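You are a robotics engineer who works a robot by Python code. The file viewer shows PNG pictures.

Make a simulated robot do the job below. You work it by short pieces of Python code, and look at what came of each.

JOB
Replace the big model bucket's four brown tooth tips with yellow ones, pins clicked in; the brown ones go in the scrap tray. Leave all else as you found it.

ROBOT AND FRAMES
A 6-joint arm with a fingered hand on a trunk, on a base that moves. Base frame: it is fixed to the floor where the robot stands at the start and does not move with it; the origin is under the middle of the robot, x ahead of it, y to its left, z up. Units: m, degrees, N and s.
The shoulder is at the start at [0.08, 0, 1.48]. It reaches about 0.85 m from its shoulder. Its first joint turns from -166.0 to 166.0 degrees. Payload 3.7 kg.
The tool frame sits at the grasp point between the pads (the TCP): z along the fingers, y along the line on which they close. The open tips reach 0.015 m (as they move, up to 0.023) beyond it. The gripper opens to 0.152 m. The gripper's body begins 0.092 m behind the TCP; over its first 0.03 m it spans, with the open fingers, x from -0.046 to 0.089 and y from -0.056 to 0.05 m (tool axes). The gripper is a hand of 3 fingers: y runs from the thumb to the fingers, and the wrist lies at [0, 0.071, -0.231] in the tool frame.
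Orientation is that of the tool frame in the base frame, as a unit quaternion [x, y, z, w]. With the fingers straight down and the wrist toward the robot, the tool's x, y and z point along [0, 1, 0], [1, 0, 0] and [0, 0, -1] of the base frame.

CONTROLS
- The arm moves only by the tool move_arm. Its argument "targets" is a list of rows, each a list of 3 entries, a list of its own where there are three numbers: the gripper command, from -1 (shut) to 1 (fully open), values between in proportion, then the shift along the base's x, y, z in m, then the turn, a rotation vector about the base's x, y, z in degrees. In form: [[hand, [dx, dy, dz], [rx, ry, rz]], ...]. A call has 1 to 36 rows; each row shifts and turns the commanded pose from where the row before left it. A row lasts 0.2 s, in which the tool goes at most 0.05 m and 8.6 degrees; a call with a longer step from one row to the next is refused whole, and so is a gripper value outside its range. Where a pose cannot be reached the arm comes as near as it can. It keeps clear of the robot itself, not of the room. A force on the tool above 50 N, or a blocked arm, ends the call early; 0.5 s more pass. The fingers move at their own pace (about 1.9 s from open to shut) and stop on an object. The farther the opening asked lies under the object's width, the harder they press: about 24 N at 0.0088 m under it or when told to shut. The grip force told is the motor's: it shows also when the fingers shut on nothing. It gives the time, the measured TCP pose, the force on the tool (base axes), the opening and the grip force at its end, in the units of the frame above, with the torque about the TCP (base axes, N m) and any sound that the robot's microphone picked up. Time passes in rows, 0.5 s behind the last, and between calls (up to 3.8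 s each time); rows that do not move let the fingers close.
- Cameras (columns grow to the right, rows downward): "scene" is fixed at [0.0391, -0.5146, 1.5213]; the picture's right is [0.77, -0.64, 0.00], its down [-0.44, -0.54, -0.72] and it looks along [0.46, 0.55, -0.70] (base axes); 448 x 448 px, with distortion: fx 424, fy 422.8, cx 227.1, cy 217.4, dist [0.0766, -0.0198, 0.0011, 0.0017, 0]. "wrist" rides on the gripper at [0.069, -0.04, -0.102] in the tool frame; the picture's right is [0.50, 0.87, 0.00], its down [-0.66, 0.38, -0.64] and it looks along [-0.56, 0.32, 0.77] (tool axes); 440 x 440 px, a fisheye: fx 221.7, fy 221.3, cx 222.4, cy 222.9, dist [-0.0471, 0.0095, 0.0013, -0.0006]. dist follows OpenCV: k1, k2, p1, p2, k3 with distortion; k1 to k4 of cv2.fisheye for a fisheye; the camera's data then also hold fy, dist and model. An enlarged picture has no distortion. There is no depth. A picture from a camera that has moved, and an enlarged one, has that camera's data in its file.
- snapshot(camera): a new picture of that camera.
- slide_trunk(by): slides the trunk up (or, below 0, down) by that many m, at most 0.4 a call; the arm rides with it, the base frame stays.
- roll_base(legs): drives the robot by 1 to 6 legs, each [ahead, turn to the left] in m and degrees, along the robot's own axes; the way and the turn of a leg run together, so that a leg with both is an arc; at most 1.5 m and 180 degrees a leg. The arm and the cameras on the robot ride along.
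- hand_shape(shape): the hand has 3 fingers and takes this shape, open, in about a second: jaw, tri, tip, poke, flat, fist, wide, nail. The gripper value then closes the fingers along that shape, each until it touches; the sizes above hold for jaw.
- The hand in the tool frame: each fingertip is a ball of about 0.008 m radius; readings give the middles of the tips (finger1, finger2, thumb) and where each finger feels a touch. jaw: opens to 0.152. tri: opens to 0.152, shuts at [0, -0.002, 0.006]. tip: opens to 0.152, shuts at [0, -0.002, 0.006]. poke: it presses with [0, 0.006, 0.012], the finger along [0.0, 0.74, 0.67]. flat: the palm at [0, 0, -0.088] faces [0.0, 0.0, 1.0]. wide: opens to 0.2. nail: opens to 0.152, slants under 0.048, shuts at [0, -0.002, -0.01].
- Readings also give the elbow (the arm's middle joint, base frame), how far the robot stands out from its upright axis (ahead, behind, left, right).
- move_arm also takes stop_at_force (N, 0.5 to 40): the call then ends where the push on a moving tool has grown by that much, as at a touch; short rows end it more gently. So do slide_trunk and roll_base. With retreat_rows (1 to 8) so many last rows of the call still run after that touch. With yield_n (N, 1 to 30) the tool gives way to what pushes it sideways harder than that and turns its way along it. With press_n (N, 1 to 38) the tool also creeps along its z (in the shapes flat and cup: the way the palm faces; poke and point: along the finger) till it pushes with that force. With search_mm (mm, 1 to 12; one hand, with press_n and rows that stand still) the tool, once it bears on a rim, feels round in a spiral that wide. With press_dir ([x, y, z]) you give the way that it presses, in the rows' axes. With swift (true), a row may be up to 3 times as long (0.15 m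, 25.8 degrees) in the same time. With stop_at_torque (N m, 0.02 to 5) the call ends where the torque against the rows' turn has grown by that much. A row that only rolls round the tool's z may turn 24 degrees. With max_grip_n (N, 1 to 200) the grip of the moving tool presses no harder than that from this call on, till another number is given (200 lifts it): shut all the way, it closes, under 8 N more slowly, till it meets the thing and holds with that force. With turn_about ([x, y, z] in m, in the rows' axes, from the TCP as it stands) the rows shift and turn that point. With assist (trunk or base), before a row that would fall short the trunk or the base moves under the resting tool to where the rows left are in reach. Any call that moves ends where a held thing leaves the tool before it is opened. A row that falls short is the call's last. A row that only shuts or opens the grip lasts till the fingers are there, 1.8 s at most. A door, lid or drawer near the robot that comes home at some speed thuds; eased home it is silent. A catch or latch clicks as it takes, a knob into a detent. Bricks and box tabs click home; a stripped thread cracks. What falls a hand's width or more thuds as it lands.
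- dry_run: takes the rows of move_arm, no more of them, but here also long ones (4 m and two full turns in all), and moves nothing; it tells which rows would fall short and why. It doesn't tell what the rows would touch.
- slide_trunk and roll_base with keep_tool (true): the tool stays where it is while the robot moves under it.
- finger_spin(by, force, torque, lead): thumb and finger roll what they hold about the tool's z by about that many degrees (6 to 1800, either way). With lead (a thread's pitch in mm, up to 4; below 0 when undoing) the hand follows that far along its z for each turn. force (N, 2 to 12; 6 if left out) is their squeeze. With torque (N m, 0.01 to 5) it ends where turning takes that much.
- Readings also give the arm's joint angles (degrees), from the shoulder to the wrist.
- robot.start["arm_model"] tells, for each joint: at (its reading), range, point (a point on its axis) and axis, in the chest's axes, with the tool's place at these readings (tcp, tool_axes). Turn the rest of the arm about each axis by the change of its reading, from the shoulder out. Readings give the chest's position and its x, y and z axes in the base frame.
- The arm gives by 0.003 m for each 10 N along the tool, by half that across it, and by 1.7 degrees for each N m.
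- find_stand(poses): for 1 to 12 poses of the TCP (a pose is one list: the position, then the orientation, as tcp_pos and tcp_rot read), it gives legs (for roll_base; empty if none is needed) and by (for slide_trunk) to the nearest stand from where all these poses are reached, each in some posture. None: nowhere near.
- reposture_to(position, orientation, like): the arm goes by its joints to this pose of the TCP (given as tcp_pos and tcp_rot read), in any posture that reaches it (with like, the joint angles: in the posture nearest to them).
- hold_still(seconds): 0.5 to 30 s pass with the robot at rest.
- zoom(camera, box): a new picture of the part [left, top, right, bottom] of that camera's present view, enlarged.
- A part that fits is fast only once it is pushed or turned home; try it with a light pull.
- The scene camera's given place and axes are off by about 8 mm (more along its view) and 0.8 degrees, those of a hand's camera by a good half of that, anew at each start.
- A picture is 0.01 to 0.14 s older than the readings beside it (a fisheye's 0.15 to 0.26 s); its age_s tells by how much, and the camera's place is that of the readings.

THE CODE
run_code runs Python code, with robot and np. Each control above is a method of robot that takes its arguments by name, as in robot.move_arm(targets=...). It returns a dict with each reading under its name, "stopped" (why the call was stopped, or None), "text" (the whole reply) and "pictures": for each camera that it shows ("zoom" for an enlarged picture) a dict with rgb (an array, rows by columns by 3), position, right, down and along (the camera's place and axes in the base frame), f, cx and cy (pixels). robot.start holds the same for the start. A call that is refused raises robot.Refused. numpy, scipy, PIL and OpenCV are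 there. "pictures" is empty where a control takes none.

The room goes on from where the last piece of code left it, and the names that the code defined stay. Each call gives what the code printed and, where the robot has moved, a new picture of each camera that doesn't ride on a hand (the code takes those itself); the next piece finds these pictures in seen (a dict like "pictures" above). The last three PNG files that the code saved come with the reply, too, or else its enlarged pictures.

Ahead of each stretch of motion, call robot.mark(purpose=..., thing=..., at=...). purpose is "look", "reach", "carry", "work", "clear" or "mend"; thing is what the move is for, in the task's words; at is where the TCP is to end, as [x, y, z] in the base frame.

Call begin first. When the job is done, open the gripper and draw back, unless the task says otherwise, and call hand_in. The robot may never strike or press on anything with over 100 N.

Request:
begin()

```text
The code runs in /workdir/runs/start0.
time_s: 0.0
tcp_pos: [0.2369, 0.3623, 0.9437]
tcp_rot: [0.708, 0.707, 0.0, 0.0]
contact_force: [0.8, 0.5, 0.3]
ft_torque: [-0.01, 0.01, -0.01]
finger_gap: 0.1521
finger_force: 0.1
shape: jaw
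fingertips: [[0.0729, 0.0418, 0.0057], [-0.0727, 0.0416, 0.0058], [0.0, -0.0842, 0.0055]]
joint angles: [-57.9, 22.6, 0.0, 74.0, 37.1, -115.2, 68.6]
elbow: [0.1697, 0.1396, 1.1777]
trunk travel left (down, up): [-0.84, 0.0]
robot x, y, heading: [-0.0034, 0.0008, -0.1]
stands out: [0.366, 0.268, 0.458, 0.304]
chest position: [0.0006, 0.0004, 1.48]
chest axes: [[1.0, 0.0, 0.0], [0.0, 1.0, -0.0001], [0.0, 0.0001, 1.0]]
at 0 s; pictures: scene
```

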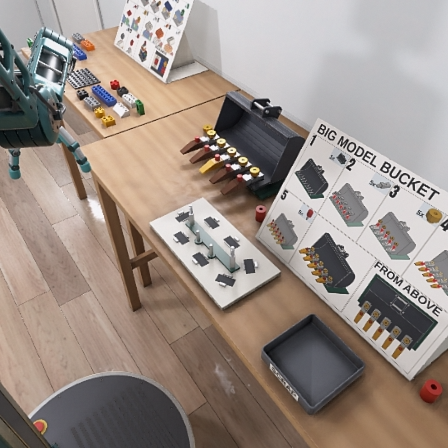

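```python
from PIL import Image
import cv2
print({k:(v if k not in('pictures',) else None) for k,v in robot.start.items()})
p=robot.start['pictures']
print({k:{kk:vv for kk,vv in v.items() if kk!='rgb'} for k,v in p.items()})
def z(cam,box,name):
    r=robot.zoom(camera=cam,box=box)
    pic=r['pictures']['zoom']
    Image.fromarray(pic['rgb']).save(name)
    print(name,pic['rgb'].shape,{kk:vv for kk,vv in pic.items() if kk!='rgb'})
    return pic
z1=z('scene',[170,85,310,225],'z1.png')
z2=z('scene',[145,185,285,325],'z2.png')
z3=z('scene',[250,110,448,390],'z3.png')
```

```text
{'stopped': None, 'text': 'time_s: 0.0\ntcp_pos: [0.2369, 0.3623, 0.9437]\ntcp_rot: [0.708, 0.707, 0.0, 0.0]\ncontact_force: [0.8, 0.5, 0.3]\nft_torque: [-0.01, 0.01, -0.01]\nfinger_gap: 0.1521\nfinger_force: 0.1\nshape: jaw\nfingertips: [[0.0729, 0.0418, 0.0057], [-0.0727, 0.0416, 0.0058], [0.0, -0.0842, 0.0055]]\njoint angles: [-57.9, 22.6, 0.0, 74.0, 37.1, -115.2, 68.6]\nelbow: [0.1697, 0.1396, 1.1777]\ntrunk travel left (down, up): [-0.84, 0.0]\nrobot x, y, heading: [-0.0034, 0.0008, -0.1]\nstands out: [0.366, 0.268, 0.458, 0.304]\nchest position: [0.0006, 0.0004, 1.48]\nchest axes: [[1.0, 0.0, 0.0], [0.0, 1.0, -0.0001], [0.0, 0.0001, 1.0]]', 'time_s': 0.0, 'tcp_pos': [0.2369, 0.3623, 0.9437], 'tcp_rot': [0.708, 0.707, 0.0, 0.0], 'contact_force': [0.8, 0.5, 0.3], 'ft_torque': [-0.01, 0.01, -0.01], 'finger_gap': 0.1521, 'finger_force': 0.1, 'shape': 'jaw', 'fingertips': [[0.0729, 0.0418, 0.0057], [-0.0727, 0.0416, 0.0058], [0.0, -0.0842, 0.0055]], 'joint angles': [-57.9, 22.6, 0.0, 74.0, 37.1, -115.2, 68.6], 'elbow': [0.1697, 0.1396, 1.1777], 'trunk travel left (down, up)': [-0.84, 0.0], 'robot x, y, heading': [-0.0034, 0.0008, -0.1], 'stands out': [0.366, 0.268, 0.458, 0.304], 'chest position':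 [0.0006, 0.0004, 1.48], 'chest axes': [[1.0, 0.0, 0.0], [0.0, 1.0, -0.0001], [0.0, 0.0001, 1.0]], 'pictures': None, 'arm_model': {'at': [-57.93, 22.6, 0.0, 74.04, 37.14, -115.17, 68.6], 'range': [[-164.0, 164.0], [-66.0, 124.0], [0.0, 0.0], [2.0, 147.0], [-164.0, 164.0], [-115.0, 55.0], [-172.0, 172.0]], 'point': [[0.08, -0.0002, 0.0983], [0.08, -0.0002, 0.0001], [0.1009, 0.0332, -0.0945], [0.1668, 0.1384, -0.3016], [0.2132, 0.2123, -0.3267], [0.307, 0.3621, -0.3061], [0.262, 0.3623, -0.3597]], 'axis': [[0.0, 0.0001, -1.0], [0.8474, -0.531, -0.0001], [0.0, 0.0, 0.0], [0.8474, -0.531, -0.0001], [0.5274, 0.8417, 0.1157], [0.7126, -0.3641, -0.5997], [-0.643, 0.003, -0.7658]], 'slides': [False, False, False, False, False, False, False], 'tcp': [0.2362, 0.3629, -0.5366], 'tool_axes': [[0.0013, 1.0, 0.0028], [1.0, -0.0013, -0.0003], [-0.0003, 0.0028, -1.0]]}}
{'scene': {'position': array([ 0.0391, -0.5146,  1.5213]), 'right': array([ 0.7709, -0.6369,  0.    ]), 'down': array([-0.4436, -0.5369, -0.7176]), 'along': array([ 0.457 ,  0.5532, -0.6965]), 'f': 424.0, 'cx': 227.1, 'cy': 217.4, 'fy': 422.8, 'dist': array([ 0.0766, -0.0198,  0.0011,  0.0017,  0.    ]), 'model': 'radial', 'age_s': 0.08}, 'wrist': {'position': array([0.1966, 0.432 , 1.0456]), 'right': array([0.8661, 0.4999, 0.001 ]), 'down': array([ 0.3826, -0.6643,  0.6421]), 'along': array([ 0.3217, -0.5558, -0.7666]), 'f': 221.7, 'cx': 222.4, 'cy': 222.9, 'fy': 221.3, 'dist': array([-0.0471,  0.0095,  0.0013, -0.0006]), 'model': 'fisheye', 'age_s': 0.223}}
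z1.png (448, 448, 3) {'position': array([ 0.0391, -0.5146,  1.5213]), 'right': array([ 0.7709, -0.6369,  0.    ]), 'down': array([-0.4436, -0.5369, -0.7176]), 'along': array([ 0.457 ,  0.5532, -0.6965]), 'f': 1360.7, 'cx': 183.0, 'cy': 423.3, 'age_s': 0.08}
z2.png (448, 448, 3) {'position': array([ 0.0391, -0.5146,  1.5213]), 'right': array([ 0.7709, -0.6369,  0.    ]), 'down': array([-0.4436, -0.5369, -0.7176]), 'along': array([ 0.457 ,  0.5532, -0.6965]), 'f': 1358.3, 'cx': 262.5, 'cy': 104.1, 'age_s': 0.08}
z3.png (448, 448, 3) {'position': array([ 0.0391, -0.5146,  1.5213]), 'right': array([ 0.7709, -0.6369,  0.    ]), 'down': array([-0.4436, -0.5369, -0.7176]), 'along': array([ 0.457 ,  0.5532, -0.6965]), 'f': 683.4, 'cx': 79.1, 'cy': 172.7, 'age_s': 0.08}
at 0 s; pictures: z1.png, z2.png, z3.png
```

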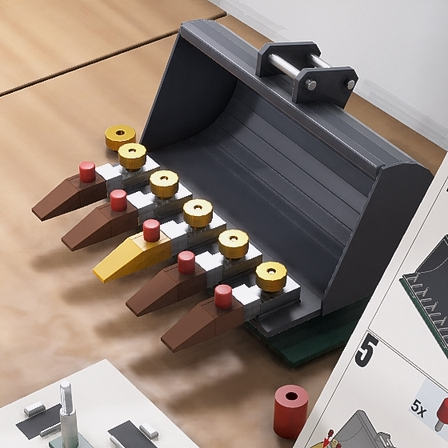

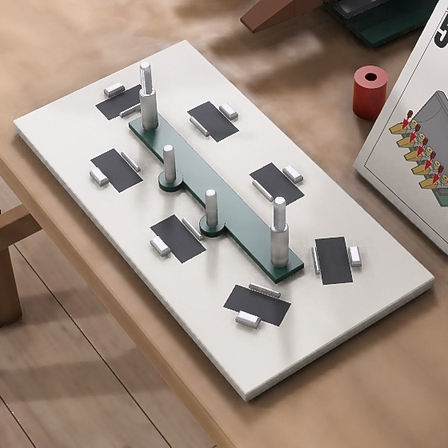

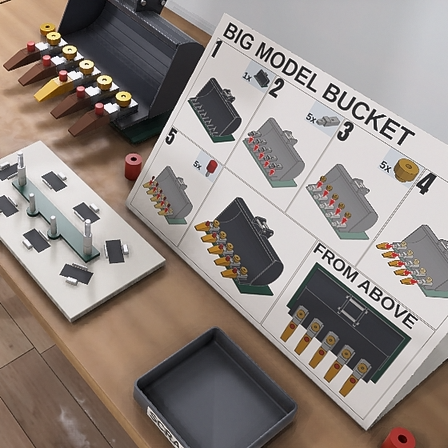

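```python
Image.fromarray(robot.start['pictures']['wrist']['rgb']).resize((880,880),Image.LANCZOS).save('w0.png')
z4=z('scene',[50,15,200,165],'z4.png')
z5=z('scene',[255,190,330,265],'z5.png')
```

```text
z4.png (448, 448, 3) {'position': array([ 0.0391, -0.5146,  1.5213]), 'right': array([ 0.7709, -0.6369,  0.    ]), 'down': array([-0.4436, -0.5369, -0.7176]), 'along': array([ 0.457 ,  0.5532, -0.6965]), 'f': 1281.2, 'cx': 529.2, 'cy': 604.7, 'age_s': 0.08}
z5.png (448, 448, 3) {'position': array([ 0.0391, -0.5146,  1.5213]), 'right': array([ 0.7709, -0.6369,  0.    ]), 'down': array([-0.4436, -0.5369, -0.7176]), 'along': array([ 0.457 ,  0.5532, -0.6965]), 'f': 2529.0, 'cx': -164.4, 'cy': 163.7, 'age_s': 0.08}
at 0 s; pictures: w0.png, z4.png, z5.png
```

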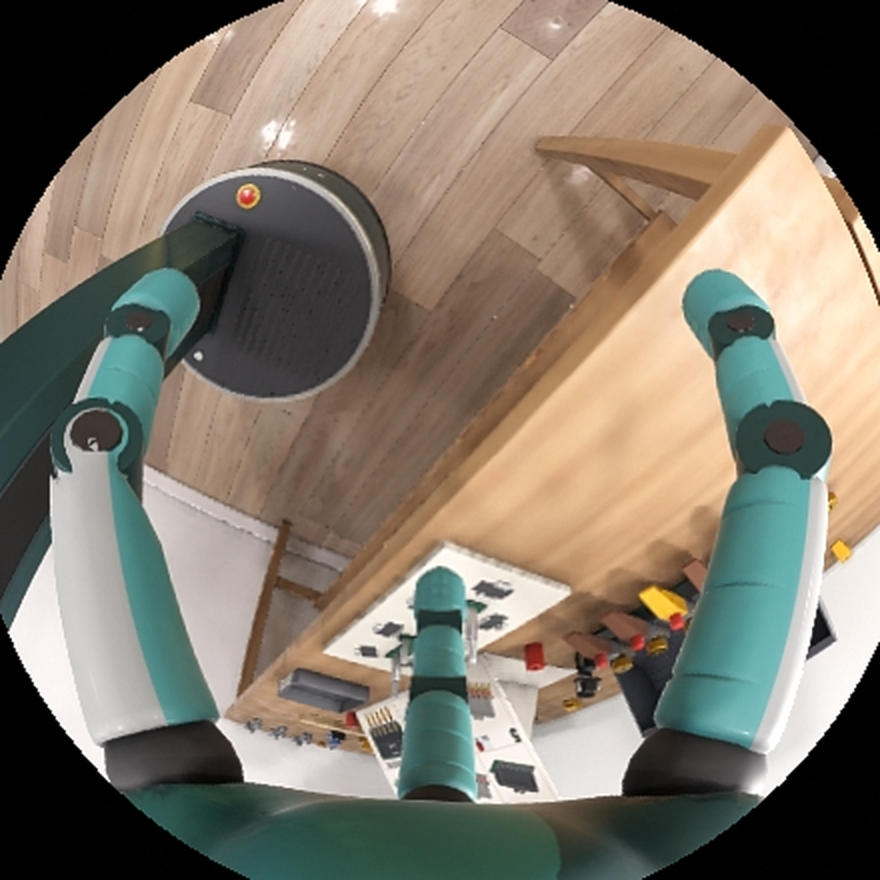

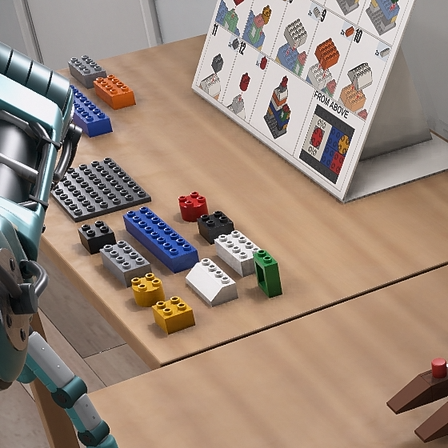

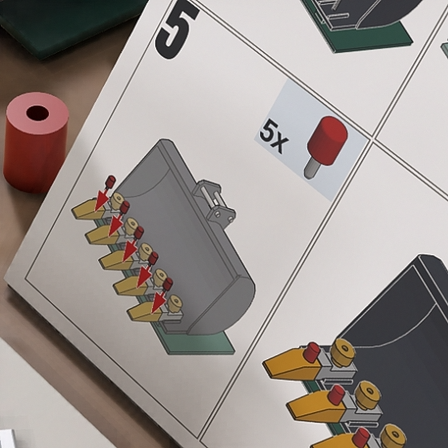

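```python
z6=z('scene',[373,210,448,300],'z6.png')
z7=z('scene',[175,115,255,195],'z7.png')
z8=z('scene',[345,270,435,360],'z8.png')
```

```text
z6.png (448, 448, 3) {'position': array([ 0.0391, -0.5146,  1.5213]), 'right': array([ 0.7709, -0.6369,  0.    ]), 'down': array([-0.4436, -0.5369, -0.7176]), 'along': array([ 0.457 ,  0.5532, -0.6965]), 'f': 2130.2, 'cx': -681.1, 'cy': 37.3, 'age_s': 0.08}
z7.png (448, 448, 3) {'position': array([ 0.0391, -0.5146,  1.5213]), 'right': array([ 0.7709, -0.6369,  0.    ]), 'down': array([-0.4436, -0.5369, -0.7176]), 'along': array([ 0.457 ,  0.5532, -0.6965]), 'f': 2376.4, 'cx': 291.7, 'cy': 573.7, 'age_s': 0.08}
z8.png (448, 448, 3) {'position': array([ 0.0391, -0.5146,  1.5213]), 'right': array([ 0.7709, -0.6369,  0.    ]), 'down': array([-0.4436, -0.5369, -0.7176]), 'along': array([ 0.457 ,  0.5532, -0.6965]), 'f': 2130.2, 'cx': -579.3, 'cy': -259.6, 'age_s': 0.08}
at 0 s; pictures: z6.png, z7.png, z8.png
```

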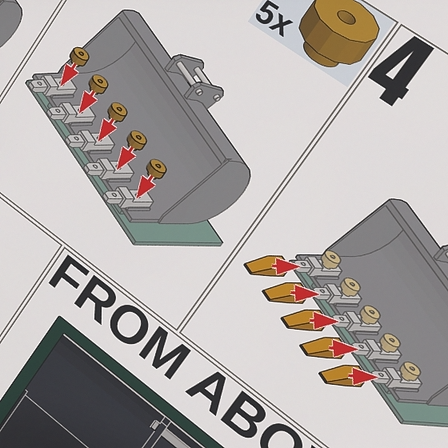

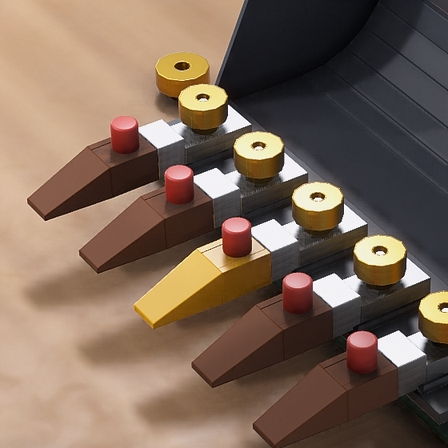

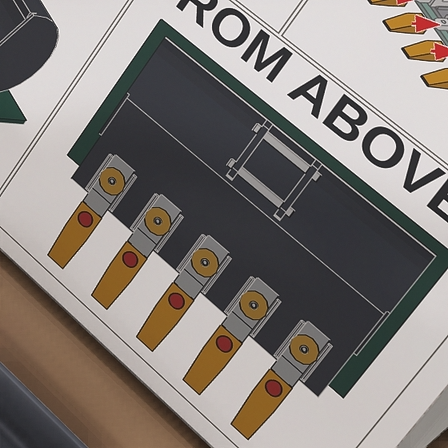

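```python
w1=z('wrist',[340,220,440,330],'w1.png')
w2=z('wrist',[240,280,350,390],'w2.png')
w3=z('wrist',[105,310,215,420],'w3.png')
```

```text
w1.png (440, 440, 3) {'position': array([0.1966, 0.432 , 1.0456]), 'right': array([0.8661, 0.4999, 0.001 ]), 'down': array([ 0.3826, -0.6643,  0.6421]), 'along': array([ 0.3217, -0.5558, -0.7666]), 'f': 203.1, 'cx': 4.2, 'cy': 4.2, 'age_s': 0.223}
w2.png (440, 440, 3) {'position': array([0.1966, 0.432 , 1.0456]), 'right': array([0.8661, 0.4999, 0.001 ]), 'down': array([ 0.3826, -0.6643,  0.6421]), 'along': array([ 0.3217, -0.5558, -0.7666]), 'f': 471.8, 'cx': -14.9, 'cy': -125.5, 'age_s': 0.223}
w3.png (440, 440, 3) {'position': array([0.1966, 0.432 , 1.0456]), 'right': array([0.8661, 0.4999, 0.001 ]), 'down': array([ 0.3826, -0.6643,  0.6421]), 'along': array([ 0.3217, -0.5558, -0.7666]), 'f': 369.2, 'cx': 403.1, 'cy': -154.8, 'age_s': 0.223}
at 0 s; pictures: w1.png, w2.png, w3.png
```

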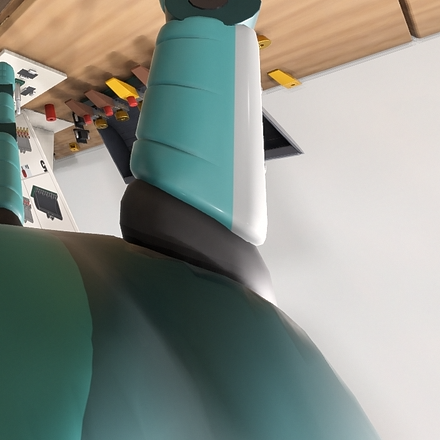

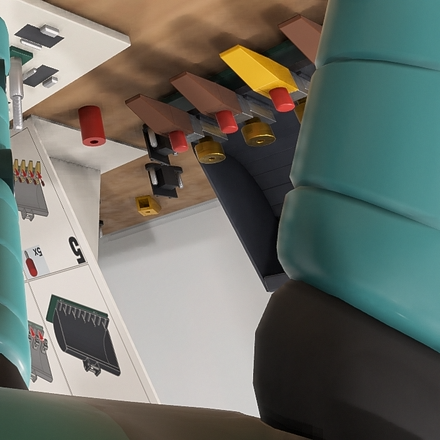

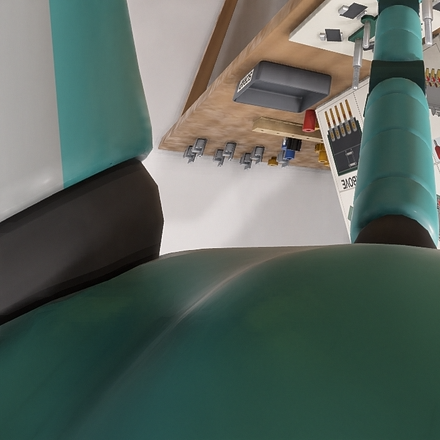

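```python
from scipy.spatial.transform import Rotation as Rot
np.set_printoptions(precision=4,suppress=True,linewidth=150)
def ray(pic,u,v):
    m=pic.get('model')
    fx=pic['f'];fy=pic.get('fy',fx)
    K=np.array([[fx,0,pic['cx']],[0,fy,pic['cy']],[0,0,1.]])
    if m=='fisheye':
        xd=(u-pic['cx'])/fx; yd=(v-pic['cy'])/fy
        rd=np.hypot(xd,yd); k=pic['dist']; th=rd
        for i in range(30):
            f=th*(1+k[0]*th**2+k[1]*th**4+k[2]*th**6+k[3]*th**8)-rd
            df=1+3*k[0]*th**2+5*k[1]*th**4+7*k[2]*th**6+9*k[3]*th**8
            th-=f/df
        s=np.sin(th)/max(rd,1e-9)
        d=np.array([xd*s,yd*s,np.cos(th)])
    elif m=='radial':
        q=cv2.undistortPoints(np.array([[[u,v]]],float),K,np.array(pic['dist'],float))[0,0]
        d=np.array([q[0],q[1],1.])
    else:
        d=np.array([(u-pic['cx'])/fx,(v-pic['cy'])/fy,1.])
    R=np.array([pic['right'],pic['down'],pic['along']]).T
    d=R@d
    return np.array(pic['position'],float),d/np.linalg.norm(d)
def proj(pic,P):
    R=np.array([pic['right'],pic['down'],pic['along']])
    c=R@(np.array(P,float)-pic['position'])
    m=pic.get('model');fx=pic['f'];fy=pic.get('fy',fx)
    if m=='fisheye':
        r=np.hypot(c[0],c[1]);th=np.arctan2(r,c[2]);k=pic['dist']
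        rd=th*(1+k[0]*th**2+k[1]*th**4+k[2]*th**6+k[3]*th**8)
        return np.array([pic['cx']+fx*rd*c[0]/r,pic['cy']+fy*rd*c[1]/r])
    x,y=c[0]/c[2],c[1]/c[2]
    if m=='radial':
        k1,k2,p1,p2,k3=pic['dist'];r2=x*x+y*y;g=1+k1*r2+k2*r2*r2+k3*r2**3
        x,y=x*g+2*p1*x*y+p2*(r2+2*x*x),y*g+p1*(r2+2*y*y)+2*p2*x*y
    return np.array([pic['cx']+fx*x,pic['cy']+fy*y])
def onz(pic,u,v,zz):
    o,d=ray(pic,u,v);return o+d*(zz-o[2])/d[2]
def tri(*obs):
    A=np.zeros((3,3));b=np.zeros(3);L=[]
    for pic,u,v in obs:
        o,d=ray(pic,u,v);M=np.eye(3)-np.outer(d,d);A+=M;b+=M@o;L.append((o,M))
    P=np.linalg.solve(A,b)
    return P,[round(float(np.linalg.norm(M@(P-o))),4) for o,M in L]
S0=robot.start['pictures']['scene'];W0=robot.start['pictures']['wrist']
print('roller top',tri((z1,291,396),(w2,93,140)))
print('pin5',tri((z7,362,340),(w2,180,148)))
print('pin4',tri((z7,297,281),(w2,228,129)))
print('pin3',tri((z7,237,226),(w2,285,106)))
print('tip3',tri((z7,143,315),(w2,229,50)))
print('plate corner',tri((z2,186,41),(w2,130,42)))
print('plate corner',tri((z2,13,121),(W0,446/2,543/2)))
```

```text
roller top (array([0.5762, 0.0071, 0.8323]), [0.0039, 0.0039])
pin5 (array([0.593 , 0.1048, 0.8668]), [0.0054, 0.0054])
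pin4 (array([0.5987, 0.157 , 0.8665]), [0.0057, 0.0057])
pin3 (array([0.6061, 0.2103, 0.865 ]), [0.0064, 0.0064])
tip3 (array([0.5534, 0.2156, 0.8336]), [0.0052, 0.0052])
plate corner (array([0.5117, 0.1507, 0.8064]), [0.004, 0.004])
plate corner (array([0.3546, 0.16  , 0.8044]), [0.0005, 0.0005])
at 0 s; pictures: none, as the robot has not moved
```

```python
zt=0.792
for n,(pic,u,v,zz) in dict(
 yellowA=(w1,283,78,zt+.008), nut=(z7,182,68,zt+.02), yellowB=(w2,148,205,zt+.01), blk1=(w2,165,180,zt+.015),blk0=(w2,155,140,zt+.015),
 yC=(w3,321,152,zt+.01), yD=(w3,272,161,zt+.01), blue=(w3,290,150,zt+.01), red=(w3,310,122,zt+.02),red_s=(S0,433,387,zt+.03),
 trayA=(S0,314,314,zt+.04),trayB=(S0,364,367,zt+.04),trayC=(S0,312,409,zt+.04),trayD=(S0,262,350,zt+.04),
 boardBL=(S0,256,238,zt),boardBR=(S0,411,379,zt),
 tableedge1=(S0,92,173,zt),tableedge2=(S0,326,447,zt),tableback=(S0,235,91,zt),tableback2=(w2,105,235,zt),tableback3=(w2,215,198,zt),tablefar=(w3,160,148,zt),
 pin1=(z7,124,123,.866),pin2=(z7,179,173,.866),pin3=(z7,237,226,.866),pin4=(z7,297,281,.866),pin5=(z7,362,340,.866),
 t1=(z7,36,208,.834),t3=(z7,143,315,.834),t5=(z7,262,435,.834),
 plate1=(z2,186,41,.805),plate2=(z2,13,121,.805),plate3=(z2,247,392,.805),plate4=(z2,433,278,.805),
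 ).items(): print(n,onz(pic,u,v,zz))
print('board TL',tri((S0,318,119),(w2,160,402)))
a=z('wrist',[270,325,310,365],'a.png')
b=z('wrist',[155,345,200,390],'b.png')
c=z('wrist',[400,240,440,290],'c.png')
```

```text
yellowA [0.9583 0.3808 0.8   ]
nut [0.7119 0.3943 0.812 ]
yellowB [ 0.8807 -0.2212  0.802 ]
blk1 [ 0.8092 -0.1095  0.807 ]
blk0 [ 0.6968 -0.0097  0.807 ]
yC [ 0.6635 -0.8411  0.802 ]
yD [ 0.5786 -1.0242  0.802 ]
blue [ 0.5795 -0.8614  0.802 ]
red [ 0.5159 -0.5336  0.812 ]
red_s [ 0.5031 -0.4834  0.822 ]
trayA [ 0.4508 -0.2721  0.832 ]
trayB [ 0.4379 -0.3944  0.832 ]
trayC [ 0.3181 -0.386   0.832 ]
trayD [ 0.3254 -0.2639  0.832 ]
boardBL [ 0.5256 -0.0323  0.792 ]
boardBR [ 0.5064 -0.4512  0.792 ]
tableedge1 [0.3433 0.4368 0.792 ]
tableedge2 [ 0.3082 -0.4303  0.792 ]
tableback [0.9493 0.5436 0.792 ]
tableback2 [ 0.9638 -0.4292  0.792 ]
tableback3 [ 0.9796 -0.1655  0.792 ]
tablefar [ 0.2653 -1.0748  0.792 ]
pin1 [0.6083 0.3039 0.866 ]
pin2 [0.603  0.2528 0.866 ]
pin3 [0.5976 0.2015 0.866 ]
pin4 [0.5923 0.1513 0.866 ]
pin5 [0.5871 0.1001 0.866 ]
t1 [0.5578 0.3114 0.834 ]
t3 [0.5471 0.2095 0.834 ]
t5 [0.536  0.1075 0.834 ]
plate1 [0.5081 0.1486 0.805 ]
plate2 [0.3538 0.1591 0.805 ]
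plate3 [ 0.3381 -0.1376  0.805 ]
plate4 [ 0.4906 -0.1471  0.805 ]
board TL (array([ 0.6675, -0.0447,  1.04  ]), [0.0178, 0.0178])
a.png (440, 440, 3) {'position': array([0.1966, 0.432 , 1.0456]), 'right': array([0.8661, 0.4999, 0.001 ]), 'down': array([ 0.3826, -0.6643,  0.6421]), 'along': array([ 0.3217, -0.5558, -0.7666]), 'f': 1386.2, 'cx': -300.0, 'cy': -711.3, 'age_s': 0.223}
b.png (440, 440, 3) {'position': array([0.1966, 0.432 , 1.0456]), 'right': array([0.8661, 0.4999, 0.001 ]), 'down': array([ 0.3826, -0.6643,  0.6421]), 'along': array([ 0.3217, -0.5558, -0.7666]), 'f': 1097.6, 'cx': 510.4, 'cy': -690.2, 'age_s': 0.223}
c.png (440, 440, 3) {'position': array([0.1966, 0.432 , 1.0456]), 'right': array([0.8661, 0.4999, 0.001 ]), 'down': array([ 0.3826, -0.6643,  0.6421]), 'along': array([ 0.3217, -0.5558, -0.7666]), 'f': 660.8, 'cx': -715.6, 'cy': 7.1, 'age_s': 0.223}
at 0 s; pictures: a.png, b.png, c.png
```

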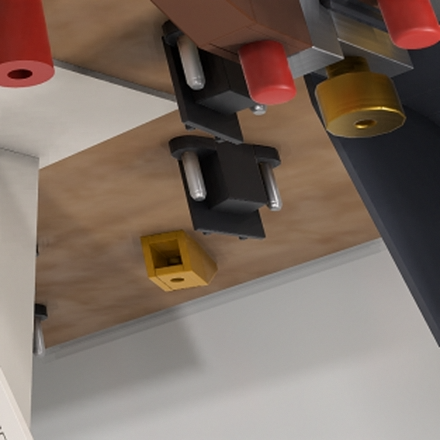

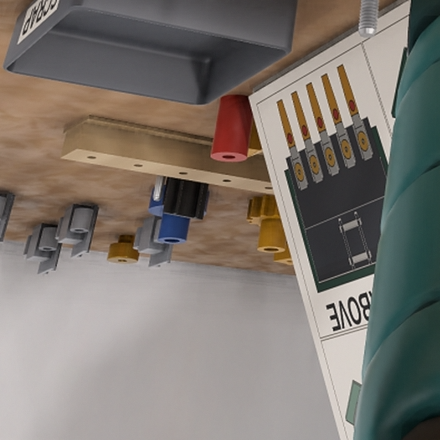

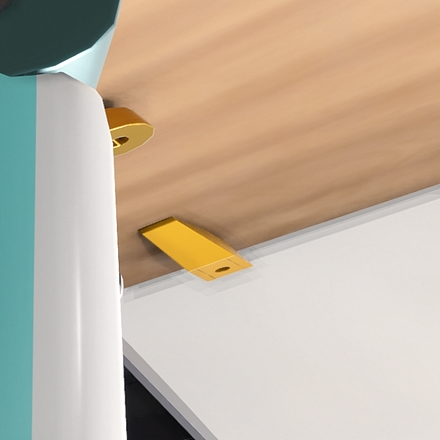

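```python
am=robot.start['arm_model']
AT=np.array(am['at']);RNG=np.array(am['range']);PT=np.array(am['point']);AX=np.array(am['axis'])
T0=np.eye(4);T0[:3,3]=am['tcp'];T0[:3,:3]=np.array(am['tool_axes']).T
ACT=[0,1,3,4,5,6]
def fk(q,pts=False):
    T=np.eye(4);P=[]
    for i in range(7):
        P.append(T[:3,:3]@PT[i]+T[:3,3])
        if i==2: continue
        R=Rot.from_rotvec(AX[i]/np.linalg.norm(AX[i])*np.radians(q[i]-AT[i])).as_matrix()
        M=np.eye(4);M[:3,:3]=R;M[:3,3]=PT[i]-R@PT[i];T=T@M
    return (T@T0,np.array(P)) if pts else T@T0
from scipy.optimize import least_squares
def Ryaw(psi):
    # fingers down, tool y at azimuth psi (deg)
    y=np.array([np.cos(np.radians(psi)),np.sin(np.radians(psi)),0]);zz=np.array([0,0,-1.]);return np.array([np.cross(y,zz),y,zz]).T
def chestT(bx,by,h,cz):
    T=np.eye(4);T[:3,:3]=Rot.from_euler('z',h,degrees=True).as_matrix();T[:3,3]=[bx,by,cz];return T
def ik(P,R,C,q0):
    Tg=np.eye(4);Tg[:3,:3]=R;Tg[:3,3]=P;Tg=np.linalg.inv(C)@Tg
    def f(x):
        q=np.zeros(7);q[ACT]=x;T=fk(q)
        return np.r_[T[:3,3]-Tg[:3,3],0.2*Rot.from_matrix(T[:3,:3]@Tg[:3,:3].T).as_rotvec()]
    x0=np.clip(np.array(q0,float)[ACT],RNG[ACT,0]+.01,RNG[ACT,1]-.01)
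    r=least_squares(f,x0,bounds=(RNG[ACT,0],RNG[ACT,1]),x_scale=100,xtol=1e-6,ftol=1e-9,gtol=1e-10,max_nfev=60)
    q=np.zeros(7);q[ACT]=r.x
    return q,np.linalg.norm(r.fun)
print(Ryaw(0))
for cz in (1.48,1.38,1.28):
  for bx in (0,0.15):
    C=chestT(bx,0,0,cz)
    q=AT.copy()
    out=[]
    for psi in (0,40,84,130,180,220,264):
        q,e=ik([.6,.25,.86],Ryaw(psi),C,q); out.append((psi,np.round(q[ACT]).astype(int).tolist(),round(e,3)))
    print(cz,bx,out)
# bucket geometry
print('bucket lip',tri((z1,381,168),(w2,272,290)), tri((z1,182,22),(w1,303,153)))
print('nut5',tri((z1,271,272),(w2,211,158)),'nut4',tri((z1,233,238),(w2,260,141)))
print('rack', [onz(b,u,v,.81) for u,v in((92,157),(138,165),(183,172),(227,180))])
print('yB',onz(a,177,281,.815),onz(a,168,250,.803))
print('yA',onz(c,222,268,.815),onz(c,157,225,.795))
```

```text
[[-0.  1.  0.]
 [ 1.  0.  0.]
 [ 0.  0. -1.]]
1.48 0 [(0, [-23, 50, 13, 15, -82, 19], np.float64(0.098)), (40, [-27, 50, 13, -8, -83, -10], np.float64(0.1)), (84, [-30, 49, 13, -31, -73, -41], np.float64(0.086)), (130, [-32, 47, 13, -48, -53, -71], np.float64(0.058)), (180, [-29, 46, 13, -45, -24, -116], np.float64(0.031)), (220, [-24, 45, 13, -148, 18, -43], np.float64(0.028)), (264, [-20, 46, 13, -129, 44, -97], np.float64(0.047))]
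1.48 0.15 [(0, [-30, 46, 13, 19, -91, 25], np.float64(0.022)), (40, [-35, 46, 13, -3, -94, -4], np.float64(0.027)), (84, [-40, 45, 13, -26, -87, -36], np.float64(0.016)), (130, [-43, 48, 2, -46, -64, -61], np.float64(0.009)), (180, [-41, 47, 2, -52, -36, -99], np.float64(0.042)), (220, [-37, 46, 2, -11, -17, -172], np.float64(0.056)), (264, [-25, 47, 2, -127, 46, -96], np.float64(0.033))]
1.38 0 [(0, [-23, 59, 13, 15, -96, 21], np.float64(0.063)), (40, [-27, 59, 13, -8, -97, -12], np.float64(0.066)), (84, [-31, 58, 13, -31, -87, -47], np.float64(0.049)), (130, [-32, 56, 13, -43, -66, -81], np.float64(0.018)), (180, [-29, 60, 2, -36, -33, -126], np.float64(0.01)), (220, [-30, 59, 2, -15, -23, -172], np.float64(0.048)), (264, [-34, 50, 2, -48, 0, -172], np.float64(0.146))]
1.38 0.15 [(0, [-30, 46, 32, 21, -115, 33], np.float64(0.01)), (40, [-35, 51, 22, -4, -115, -5], np.float64(0.008)), (84, [-40, 39, 48, -30, -115, -50], np.float64(0.006)), (130, [-43, 26, 72, -40, -98, -93], np.float64(0.0)), (180, [-40, 16, 88, -26, -73, -139], np.float64(0.0)), (220, [-39, 13, 91, -8, -64, -172], np.float64(0.037)), (264, [-53, 3, 89, -28, -42, -172], np.float64(0.164))]
1.28 0 [(0, [-23, 67, 13, 16, -109, 24], np.float64(0.04)), (40, [-27, 68, 13, -9, -111, -14], np.float64(0.042)), (84, [-31, 67, 13, -31, -100, -53], np.float64(0.025)), (130, [-33, 71, 2, -42, -73, -85], np.float64(0.006)), (180, [-29, 71, 2, -27, -48, -137], np.float64(0.039)), (220, [-31, 70, 2, -13, -41, -172], np.float64(0.071)), (264, [-39, 63, 2, -37, -28, -172], np.float64(0.18))]
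1.28 0.15 [(0, [-30, 69, 2, 20, -115, 31], np.float64(0.04)), (40, [-35, 68, 2, -4, -115, -6], np.float64(0.038)), (84, [-40, 68, 2, -28, -111, -44], np.float64(0.047)), (130, [-44, 68, 2, -41, -93, -81], np.float64(0.078)), (180, [-41, 68, 2, -31, -68, -128], np.float64(0.115)), (220, [-38, 68, 2, -9, -58, -172], np.float64(0.13)), (264, [-50, 64, 2, -26, -52, -172], np.float64(0.202))]
bucket lip (array([0.7111, 0.0637, 0.9516]), [0.0077, 0.0077]) (array([0.7414, 0.3385, 0.9514]), [0.0094, 0.0094])
nut5 (array([0.6386, 0.1001, 0.8653]), [0.0064, 0.0064]) nut4 (array([0.6446, 0.1528, 0.8658]), [0.0065, 0.0065])
rack [array([ 0.4457, -0.6612,  0.81  ]), array([ 0.4846, -0.6663,  0.81  ]), array([ 0.5232, -0.669 ,  0.81  ]), array([ 0.5635, -0.6753,  0.81  ])]
yB [ 0.8687 -0.2143  0.815 ] [ 0.8613 -0.2087  0.803 ]
yA [0.9635 0.383  0.815 ] [0.9171 0.3801 0.795 ]
at 0 s; pictures: none, as the robot has not moved
```

```python
print('leg feet',onz(S0,135,309,0),onz(S0,148,287,0),onz(S0,84,197,0),onz(W0,540/2,146/2,0),onz(W0,288/2,522/2,0))
for zz in (0.15,0.2,0.25,0.3):
    print(zz,[onz(W0,u/2,v/2,zz)[:2] for u,v in((378,280),(275,400),(270,168),(237,232),(200,215),(212,333))],[onz(S0,u,v,zz)[:2] for u,v in((192,440),(105,372),(30,418))])
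WT=np.linalg.inv(T0)@np.r_[PT[5],1]; print('wrist in tool',WT)
SH=np.array([0.08,-0.0002,0.0001])
def rotax(a,deg): return Rot.from_rotvec(a/np.linalg.norm(a)*np.radians(deg)).as_matrix()
u0=PT[3]-SH; f0=PT[5]-PT[3]
h0=np.array([-AX[1][1],AX[1][0],0]);h0/=np.linalg.norm(h0)
L1=np.hypot(u0@h0,u0[2]);L2=np.hypot(f0@h0,f0[2]);a1=np.degrees(np.arctan2(u0[2],u0@h0));a2=np.degrees(np.arctan2(f0[2],f0@h0))
az0=np.degrees(np.arctan2(h0[1],h0[0]))
print(L1,L2,a1,a2,az0)
def wrap(a): return (a+180)%360-180
def ika(P,R,C):
    Tg=np.eye(4);Tg[:3,:3]=R;Tg[:3,3]=P;Tg=np.linalg.inv(C)@Tg
    W=(Tg@WT)[:3]-SH
    az=np.degrees(np.arctan2(W[1],W[0]));r=np.hypot(W[0],W[1]);D=np.hypot(r,W[2])
    if D>L1+L2-1e-4: return [],D
    el=np.degrees(np.arctan2(W[2],r))
    A=np.degrees(np.arccos((L1*L1+D*D-L2*L2)/(2*L1*D)));B=np.degrees(np.arccos((L2*L2+D*D-L1*L1)/(2*L2*D)))
    sol=[]
    for s in (1,-1):
        e1=el-s*A;e2=el+s*B
        q=np.zeros(7);q[0]=wrap(AT[0]-(az-az0));q[1]=AT[1]+e1-a1;q[3]=AT[3]+(e2-e1)-(a2-a1)
        R3=rotax(AX[0],q[0]-AT[0])@rotax(AX[1],q[1]-AT[1])@rotax(AX[3],q[3]-AT[3])
        M=R3.T@Tg[:3,:3]@T0[:3,:3].T
        fl=M@AX[6];fa=AX[4]/np.linalg.norm(AX[4])
        ang=np.degrees(np.arccos(np.clip(fl@fa/np.linalg.norm(fl),-1,1)))
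        for q6 in(-ang,ang):
            v=rotax(AX[5],q6-AT[5])@AX[6]
            vp=v-fa*(v@fa);wp=fl-fa*(fl@fa)
            d5=np.degrees(np.arctan2(np.cross(vp,wp)@fa,vp@wp))
            N=(rotax(AX[4],d5)@rotax(AX[5],q6-AT[5])).T@M
            d7=np.degrees(Rot.from_matrix(N).as_rotvec()@AX[6])
            qq=q.copy();qq[4]=wrap(AT[4]+d5);qq[5]=q6;qq[6]=wrap(AT[6]+d7)
            mg=np.min(np.r_[qq[ACT]-RNG[ACT,0],RNG[ACT,1]-qq[ACT]])
            sol.append((mg,qq))
    sol.sort(key=lambda s:-s[0])
    return sol,D
s,D=ika([.6,.25,.86],Ryaw(130),chestT(.15,0,0,1.38));print(s[0],fk(s[0][1])[:3,3])
for psi in (0,45,84,130,165,-165,-130,-96,-45):
    print(psi)
    for cz in (1.48,1.4,1.3,1.2,1.1):
        row=[]
        for d in np.arange(.2,.71,.05):
            s,D=ika([d+.08,0,.81],Ryaw(psi),chestT(0,0,0,cz))
            row.append(int(s[0][0]) if s else -99)
        print('  ',cz,row)
```

```text
leg feet [0.388  0.5139 0.    ] [0.4896 0.576  0.    ] [0.5443 1.3065 0.    ] [0.3802 0.5448 0.    ] [ 0.3029 -0.9614  0.    ]
0.15 [array([0.2224, 0.1077]), array([ 0.118 , -0.3018]), array([-0.0986,  0.2406]), array([-0.1146,  0.0798]), array([-0.2197,  0.0862]), array([-0.099 , -0.1894])] [array([ 0.2516, -0.0926]), array([0.1516, 0.2621]), array([-0.0899,  0.2784])]
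0.2 [array([0.221 , 0.1258]), array([ 0.1224, -0.2609]), array([-0.0822,  0.2513]), array([-0.0973,  0.0995]), array([-0.1965,  0.1055]), array([-0.0825, -0.1547])] [array([ 0.2439, -0.1079]), array([0.1475, 0.2338]), array([-0.0852,  0.2495])]
0.25 [array([0.2195, 0.1439]), array([ 0.1268, -0.2199]), array([-0.0657,  0.262 ]), array([-0.0799,  0.1191]), array([-0.1732,  0.1248]), array([-0.066, -0.12 ])] [array([ 0.2361, -0.1233]), array([0.1434, 0.2055]), array([-0.0805,  0.2205])]
0.3 [array([0.2181, 0.162 ]), array([ 0.1311, -0.1789]), array([-0.0492,  0.2726]), array([-0.0625,  0.1388]), array([-0.15  ,  0.1441]), array([-0.0495, -0.0853])] [array([ 0.2284, -0.1387]), array([0.1393, 0.1772]), array([-0.0758,  0.1916])]
wrist in tool [-0.0001  0.0707 -0.2305  1.    ]
0.34317209707738033 0.2640416246886316 -61.54008570815722 -0.9765259215035722 57.927811626768765
(np.float64(16.808561492742115), array([-43.1665,  25.9661,   0.    ,  72.0842, -40.4265, -98.1914, -92.7855])) [ 0.45    0.25   -0.5201]
0
   1.48 [0, 0, 5, -99, -99, -99, -99, -99, -99, -99, -99]
   1.4 [-19, -17, -15, -10, 0, -99, -99, -99, -99, -99, -99]
   1.3 [-40, -39, -36, -32, -25, -15, -99, -99, -99, -99, -99]
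   1.2 [-64, -61, -56, -51, -44, -35, -13, -99, -99, -99, -99]
   1.1 [-41, -47, -54, -61, -60, -49, -27, -99, -99, -99, -99]
45
   1.48 [5, 7, 10, 19, -99, -99, -99, -99, -99, -99, -99]
   1.4 [-10, -9, -7, -2, 4, -99, -99, -99, -99, -99, -99]
   1.3 [-29, -28, -25, -21, -16, -9, -99, -99, -99, -99, -99]
   1.2 [-43, -41, -39, -35, -31, -25, -15, -99, -99, -99, -99]
   1.1 [-35, -39, -41, -41, -39, -35, -28, -1, -99, -99, -99]
84
   1.48 [20, 22, 25, 29, 24, -99, -99, -99, -99, -99, -99]
   1.4 [6, 8, 10, 13, 18, 25, -99, -99, -99, -99, -99]
   1.3 [-10, -8, -5, -2, 1, 6, 14, -99, -99, -99, -99]
   1.2 [-25, -22, -19, -16, -12, -7, 0, 8, -99, -99, -99]
   1.1 [-28, -28, -27, -24, -21, -17, -11, -3, -99, -99, -99]
130
   1.48 [46, 51, 53, 55, 53, 29, -99, -99, -99, -99, -99]
   1.4 [33, 38, 39, 40, 43, 47, 44, -99, -99, -99, -99]
   1.3 [12, 18, 21, 23, 25, 29, 35, 42, -99, -99, -99]
   1.2 [-4, 0, 1, 5, 8, 13, 19, 26, 36, -99, -99]
   1.1 [-24, -20, -16, -11, -6, 0, 5, 13, 23, -99, -99]
165
   1.48 [30, 25, 22, 21, 22, 25, -99, -99, -99, -99, -99]
   1.4 [21, 17, 15, 14, 14, 14, 16, 22, -99, -99, -99]
   1.3 [9, 11, 9, 9, 9, 9, 10, 11, 14, -99, -99]
   1.2 [-9, -1, 4, 4, 4, 5, 6, 7, 9, 13, -99]
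   1.1 [-28, -21, -14, -8, -1, 1, 2, 4, 6, 8, -99]
-165
   1.48 [29, 25, 22, 21, 22, 25, -99, -99, -99, -99, -99]
   1.4 [21, 17, 15, 14, 14, 14, 16, 22, -99, -99, -99]
   1.3 [9, 11, 9, 9, 9, 9, 10, 11, 14, -99, -99]
   1.2 [-9, -1, 4, 4, 4, 5, 6, 7, 9, 13, -99]
   1.1 [-28, -21, -14, -8, -1, 1, 2, 4, 6, 8, -99]
-130
   1.48 [46, 51, 53, 55, 53, 29, -99, -99, -99, -99, -99]
   1.4 [33, 38, 39, 40, 43, 47, 44, -99, -99, -99, -99]
   1.3 [12, 18, 21, 23, 25, 29, 35, 42, -99, -99, -99]
   1.2 [-4, 0, 2, 5, 8, 13, 19, 26, 36, -99, -99]
   1.1 [-24, -20, -16, -11, -6, 0, 5, 13, 23, -99, -99]
-96
   1.48 [27, 29, 31, 35, 36, -99, -99, -99, -99, -99, -99]
   1.4 [13, 15, 17, 20, 24, 30, -99, -99, -99, -99, -99]
   1.3 [-2, 0, 1, 4, 7, 12, 19, 20, -99, -99, -99]
   1.2 [-19, -16, -13, -10, -6, -1, 4, 13, -99, -99, -99]
   1.1 [-26, -25, -23, -20, -16, -11, -6, 1, 15, -99, -99]
-45
   1.48 [5, 7, 10, 19, -99, -99, -99, -99, -99, -99, -99]
   1.4 [-10, -9, -7, -2, 4, -99, -99, -99, -99, -99, -99]
   1.3 [-29, -28, -25, -21, -16, -9, -99, -99, -99, -99, -99]
   1.2 [-43, -41, -39, -35, -31, -25, -15, -99, -99, -99, -99]
   1.1 [-35, -39, -41, -41, -39, -35, -28, -1, -99, -99, -99]
at 0 s; pictures: none, as the robot has not moved
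```

```python
d1=z('wrist',[165,350,195,380],'d1.png')
d2=z('scene',[368,368,448,448],'d2.png')
print(onz(b,256,140,.8),onz(b,283,258,.8),onz(b,268,215,.8))
d3=z('scene',[0,330,120,448],'d3.png')
```

```text
d1.png (440, 440, 3) {'position': array([0.1966, 0.432 , 1.0456]), 'right': array([0.8661, 0.4999, 0.001 ]), 'down': array([ 0.3826, -0.6643,  0.6421]), 'along': array([ 0.3217, -0.5558, -0.7666]), 'f': 1641.4, 'cx': 612.3, 'cy': -1079.7, 'age_s': 0.223}
d2.png (448, 448, 3) {'position': array([ 0.0391, -0.5146,  1.5213]), 'right': array([ 0.7709, -0.6369,  0.    ]), 'down': array([-0.4436, -0.5369, -0.7176]), 'along': array([ 0.457 ,  0.5532, -0.6965]), 'f': 2438.7, 'cx': -786.1, 'cy': -843.9, 'age_s': 0.08}
[ 0.555  -0.5936  0.8   ] [ 0.744 -0.996  0.8  ] [ 0.6582 -0.8246  0.8   ]
d3.png (448, 448, 3) {'position': array([ 0.0391, -0.5146,  1.5213]), 'right': array([ 0.7709, -0.6369,  0.    ]), 'down': array([-0.4436, -0.5369, -0.7176]), 'along': array([ 0.457 ,  0.5532, -0.6965]), 'f': 1616.2, 'cx': 847.3, 'cy': -416.2, 'age_s': 0.08}
at 0 s; pictures: d1.png, d2.png, d3.png
```

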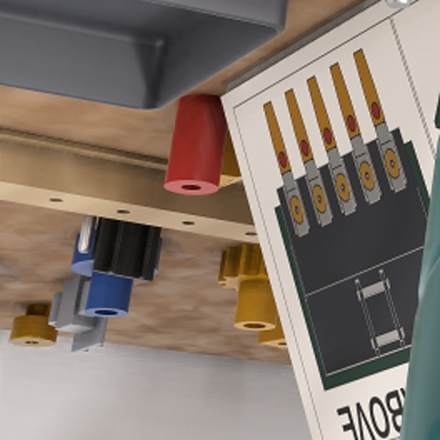

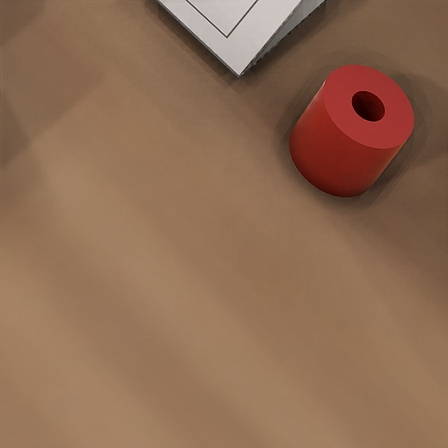

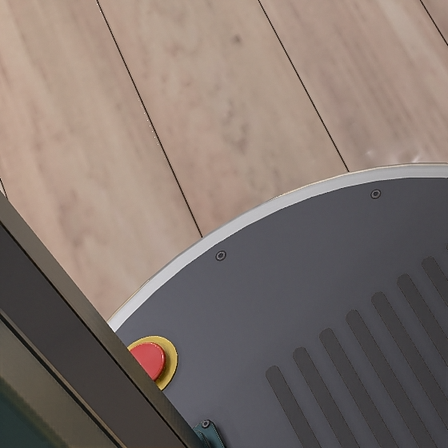

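```python
from scipy.spatial.transform import Slerp
ST={'r':robot.start}
def upd(r): ST['r']=r; return r
def cur():
    r=ST['r'];return np.array(r['tcp_pos'],float),Rot.from_quat(r['tcp_rot']).as_matrix()
def curC():
    r=ST['r'];C=np.eye(4);C[:3,:3]=np.array(r['chest axes']).T;C[:3,3]=r['chest position'];return C
def psi_of(R): return np.degrees(np.arctan2(R[1,1],R[0,1]))
def tilt(R,az,deg):
    # swing the fingers toward azimuth az
    ax=np.array([np.sin(np.radians(az)),-np.cos(np.radians(az)),0]);return rotax(ax,deg)@R
def G(gap): return float(np.clip(gap/0.152*2-1,-1,1))
def rv(Ra,Rb): return Rot.from_matrix(Rb@Ra.T).as_rotvec()
def mix(a,b,t): return (a[0]+(b[0]-a[0])*t, Rot.from_rotvec(rv(a[1],b[1])*t).as_matrix()@a[1], a[2]+(b[2]-a[2])*t)
def plan(wps,g0,start=None,v=0.045,w=7.8,rnd=0.4,ease=True):
    P,R=start if start is not None else cur()
    W=[(np.array(P,float),R,g0)]
    for p in wps:
        W.append((np.array(p[0],float),p[1] if p[1] is not None else W[-1][1],p[2] if len(p)>2 and p[2] is not None else W[-1][2]))
    D=[W[0]];prev=W[0]
    for i in range(1,len(W)):
        if i<len(W)-1:
            la=np.linalg.norm(W[i][0]-W[i-1][0]);lb=np.linalg.norm(W[i+1][0]-W[i][0]);l=rnd*min(la,lb)
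            a=mix(W[i],W[i-1],l/max(la,1e-9));b=mix(W[i],W[i+1],l/max(lb,1e-9))
            D+=[mix(prev,a,t) for t in np.linspace(0,1,25)[1:]]
            D+=[mix(mix(a,W[i],t),mix(W[i],b,t),t) for t in np.linspace(0,1,15)[1:]];prev=b
        else: D+=[mix(prev,W[i],t) for t in np.linspace(0,1,25)[1:]]
    s=[0]
    for a,b in zip(D[:-1],D[1:]): s.append(s[-1]+max(np.linalg.norm(b[0]-a[0])/v,np.degrees(np.linalg.norm(rv(a[1],b[1])))/w,1e-9))
    s=np.array(s);L=s[-1];n=max(1,int(np.ceil(L)))
    while True:
        wt=np.ones(n)
        if ease and n>=3: wt[0]=.55;wt[-1]=.45
        if ease and n>=6: wt[-1]=.3;wt[-2]=.7
        if L/wt.sum()<=1.0: break
        n+=1
    ss=np.cumsum(wt)/wt.sum()*L;poses=[]
    for x in ss:
        k=min(np.searchsorted(s,x),len(s)-1);k=max(k,1);poses.append(mix(D[k-1],D[k],np.clip((x-s[k-1])/(s[k]-s[k-1]),0,1)))
    rows=[];a=W[0]
    for b in poses:
        rows.append([float(b[2]),(b[0]-a[0]).tolist(),np.degrees(rv(a[1],b[1])).tolist()]);a=b
    return rows,poses
def chk(poses,C=None,every=2):
    C=curC() if C is None else C
    for i,p in enumerate(poses):
        if i%every and i!=len(poses)-1: continue
        s,D=ika(p[0],p[1],C)
        print(i,p[0].round(3),'psi',round(psi_of(p[1])),'D',round(D,3),(round(s[0][0]),np.round(s[0][1][ACT]).astype(int).tolist()) if s else 'OUT')
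def show(r):
    print({k:r.get(k) for k in('stopped','time_s','tcp_pos','contact_force','ft_torque','finger_gap','finger_force','joint angles','robot x, y, heading','chest position')},'psi',round(psi_of(Rot.from_quat(r['tcp_rot']).as_matrix()),2))
    ex=[l for l in r['text'].split('\n') if not l.startswith(('time_s','tcp_','contact_force','ft_torque','finger_gap','finger_force','shape','joint angles','elbow','trunk travel','robot x','stands out','chest'))]
    print(' | '.join(ex))
print(tilt(Ryaw(0),0,25)[:,2])
Rl=tilt(Ryaw(-36),78,25)
rows,poses=plan([([0.21,0.57,1.2],Rl)],1.0)
chk(poses,every=1)
print(robot.dry_run(targets=rows)['text'])
```

```text
[ 0.4226  0.     -0.9063]
0 [0.235 0.377 0.962] psi -3 D 0.518 (0, [-58, 23, 77, 40, -115, 73])
1 [0.231 0.405 0.996] psi -7 D 0.505 (1, [-59, 25, 82, 43, -114, 80])
2 [0.228 0.432 1.03 ] psi -12 D 0.494 (4, [-61, 27, 85, 46, -111, 87])
3 [0.224 0.46  1.064] psi -16 D 0.485 (7, [-62, 29, 88, 47, -108, 94])
4 [0.221 0.487 1.098] psi -21 D 0.478 (10, [-63, 31, 90, 48, -105, 100])
5 [0.217 0.515 1.132] psi -25 D 0.474 (14, [-65, 34, 92, 47, -101, 105])
6 [0.214 0.542 1.166] psi -30 D 0.473 (18, [-67, 38, 92, 45, -97, 110])
7 [0.211 0.562 1.19 ] psi -33 D 0.473 (21, [-68, 40, 92, 43, -94, 113])
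8 [0.21 0.57 1.2 ] psi -34 D 0.474 (22, [-69, 41, 92, 42, -93, 114])
every row is in reach
fingertips at the last pose, as now bent (base frame): [[0.285, 0.603, 1.215], [0.202, 0.497, 1.158], [0.141, 0.619, 1.208]]
at 0 s; pictures: scene
```

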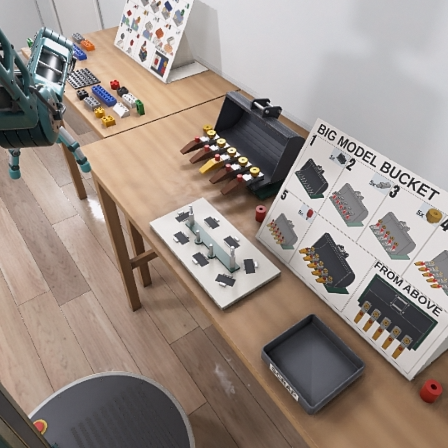

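```python
def snap(name=None,scale=2):
    r=robot.snapshot(camera='wrist');p=r['pictures']['wrist']
    if name: Image.fromarray(p['rgb']).resize((440*scale,440*scale),Image.LANCZOS).save(name)
    return p
robot.mark(purpose='look',thing='spare yellow tips behind the bucket and board',at=[0.65,0.27,1.2])
r=upd(robot.move_arm(targets=rows));show(r)
r=upd(robot.roll_base(legs=[[0.13,-42]]));show(r)
V1=snap('v1.png')
```

```text
{'stopped': None, 'time_s': 2.3, 'tcp_pos': [0.2111, 0.5715, 1.1987], 'contact_force': [0.5, 1.1, -0.1], 'ft_torque': [-0.01, 0.0, -0.01], 'finger_gap': 0.1521, 'finger_force': 0.0, 'joint angles': [-68.8, 41.1, 0.0, 91.4, 42.3, -93.2, 114.0], 'robot x, y, heading': [-0.0034, 0.0008, -0.1], 'chest position': [0.0006, 0.0004, 1.4799]} psi -33.73
fingertips: [[0.0729, 0.0418, 0.0057], [-0.0727, 0.0416, 0.0058], [0.0, -0.0842, 0.0055]] | joints allow a turn about the tool's z of: [60.0, -40.0]
{'stopped': None, 'time_s': 5.1, 'tcp_pos': [0.6561, 0.2412, 1.1992], 'contact_force': [0.0, 0.3, 0.1], 'ft_torque': [0.02, -0.01, 0.02], 'finger_gap': 0.1521, 'finger_force': 0.0, 'joint angles': [-68.9, 40.8, 0.0, 91.7, 41.9, -93.0, 114.3], 'robot x, y, heading': [0.12, -0.046, -41.9], 'chest position': [0.1202, -0.0456, 1.4793]} psi -75.72
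fingertips: [[0.0729, 0.0418, 0.0057], [-0.0727, 0.0416, 0.0058], [0.0, -0.0842, 0.0055]]
at 5 s; pictures: scene, v1.png
```

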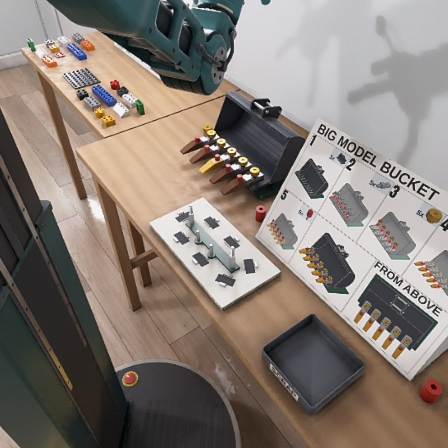

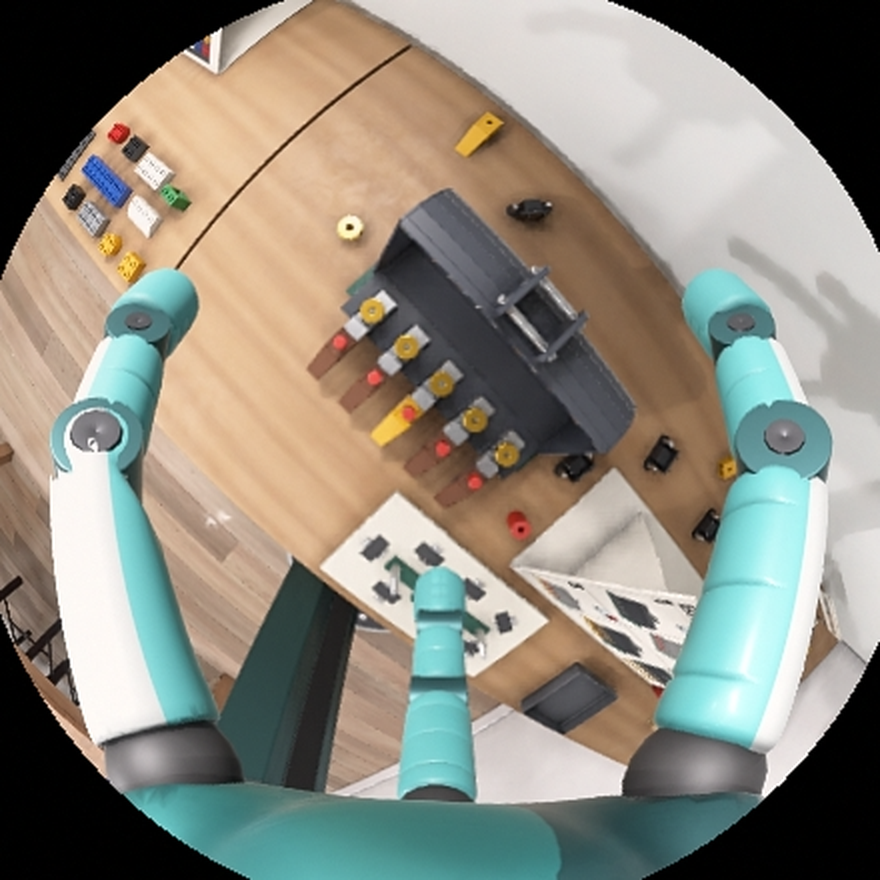

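```python
v1a=z('wrist',[215,42,265,92],'v1a.png')
v1b=z('wrist',[148,140,268,260],'v1b.png')
v1c=z('wrist',[270,190,380,300],'v1c.png')
```

```text
v1a.png (440, 440, 3) {'position': array([0.6755, 0.2635, 1.3259]), 'right': array([ 0.6624, -0.748 ,  0.042 ]), 'down': array([-0.7302, -0.6321,  0.2593]), 'along': array([-0.1675, -0.2024, -0.9649]), 'f': 962.9, 'cx': 112.4, 'cy': 1100.4, 'age_s': 0.245}
v1b.png (440, 440, 3) {'position': array([0.6755, 0.2635, 1.3259]), 'right': array([ 0.6624, -0.748 ,  0.042 ]), 'down': array([-0.7302, -0.6321,  0.2593]), 'along': array([-0.1675, -0.2024, -0.9649]), 'f': 741.5, 'cx': 275.8, 'cy': 308.1, 'age_s': 0.245}
v1c.png (440, 440, 3) {'position': array([0.6755, 0.2635, 1.3259]), 'right': array([ 0.6624, -0.748 ,  0.042 ]), 'down': array([-0.7302, -0.6321,  0.2593]), 'along': array([-0.1675, -0.2024, -0.9649]), 'f': 602.9, 'cx': -132.4, 'cy': 136.2, 'age_s': 0.245}
at 5 s; pictures: v1a.png, v1b.png, v1c.png
```

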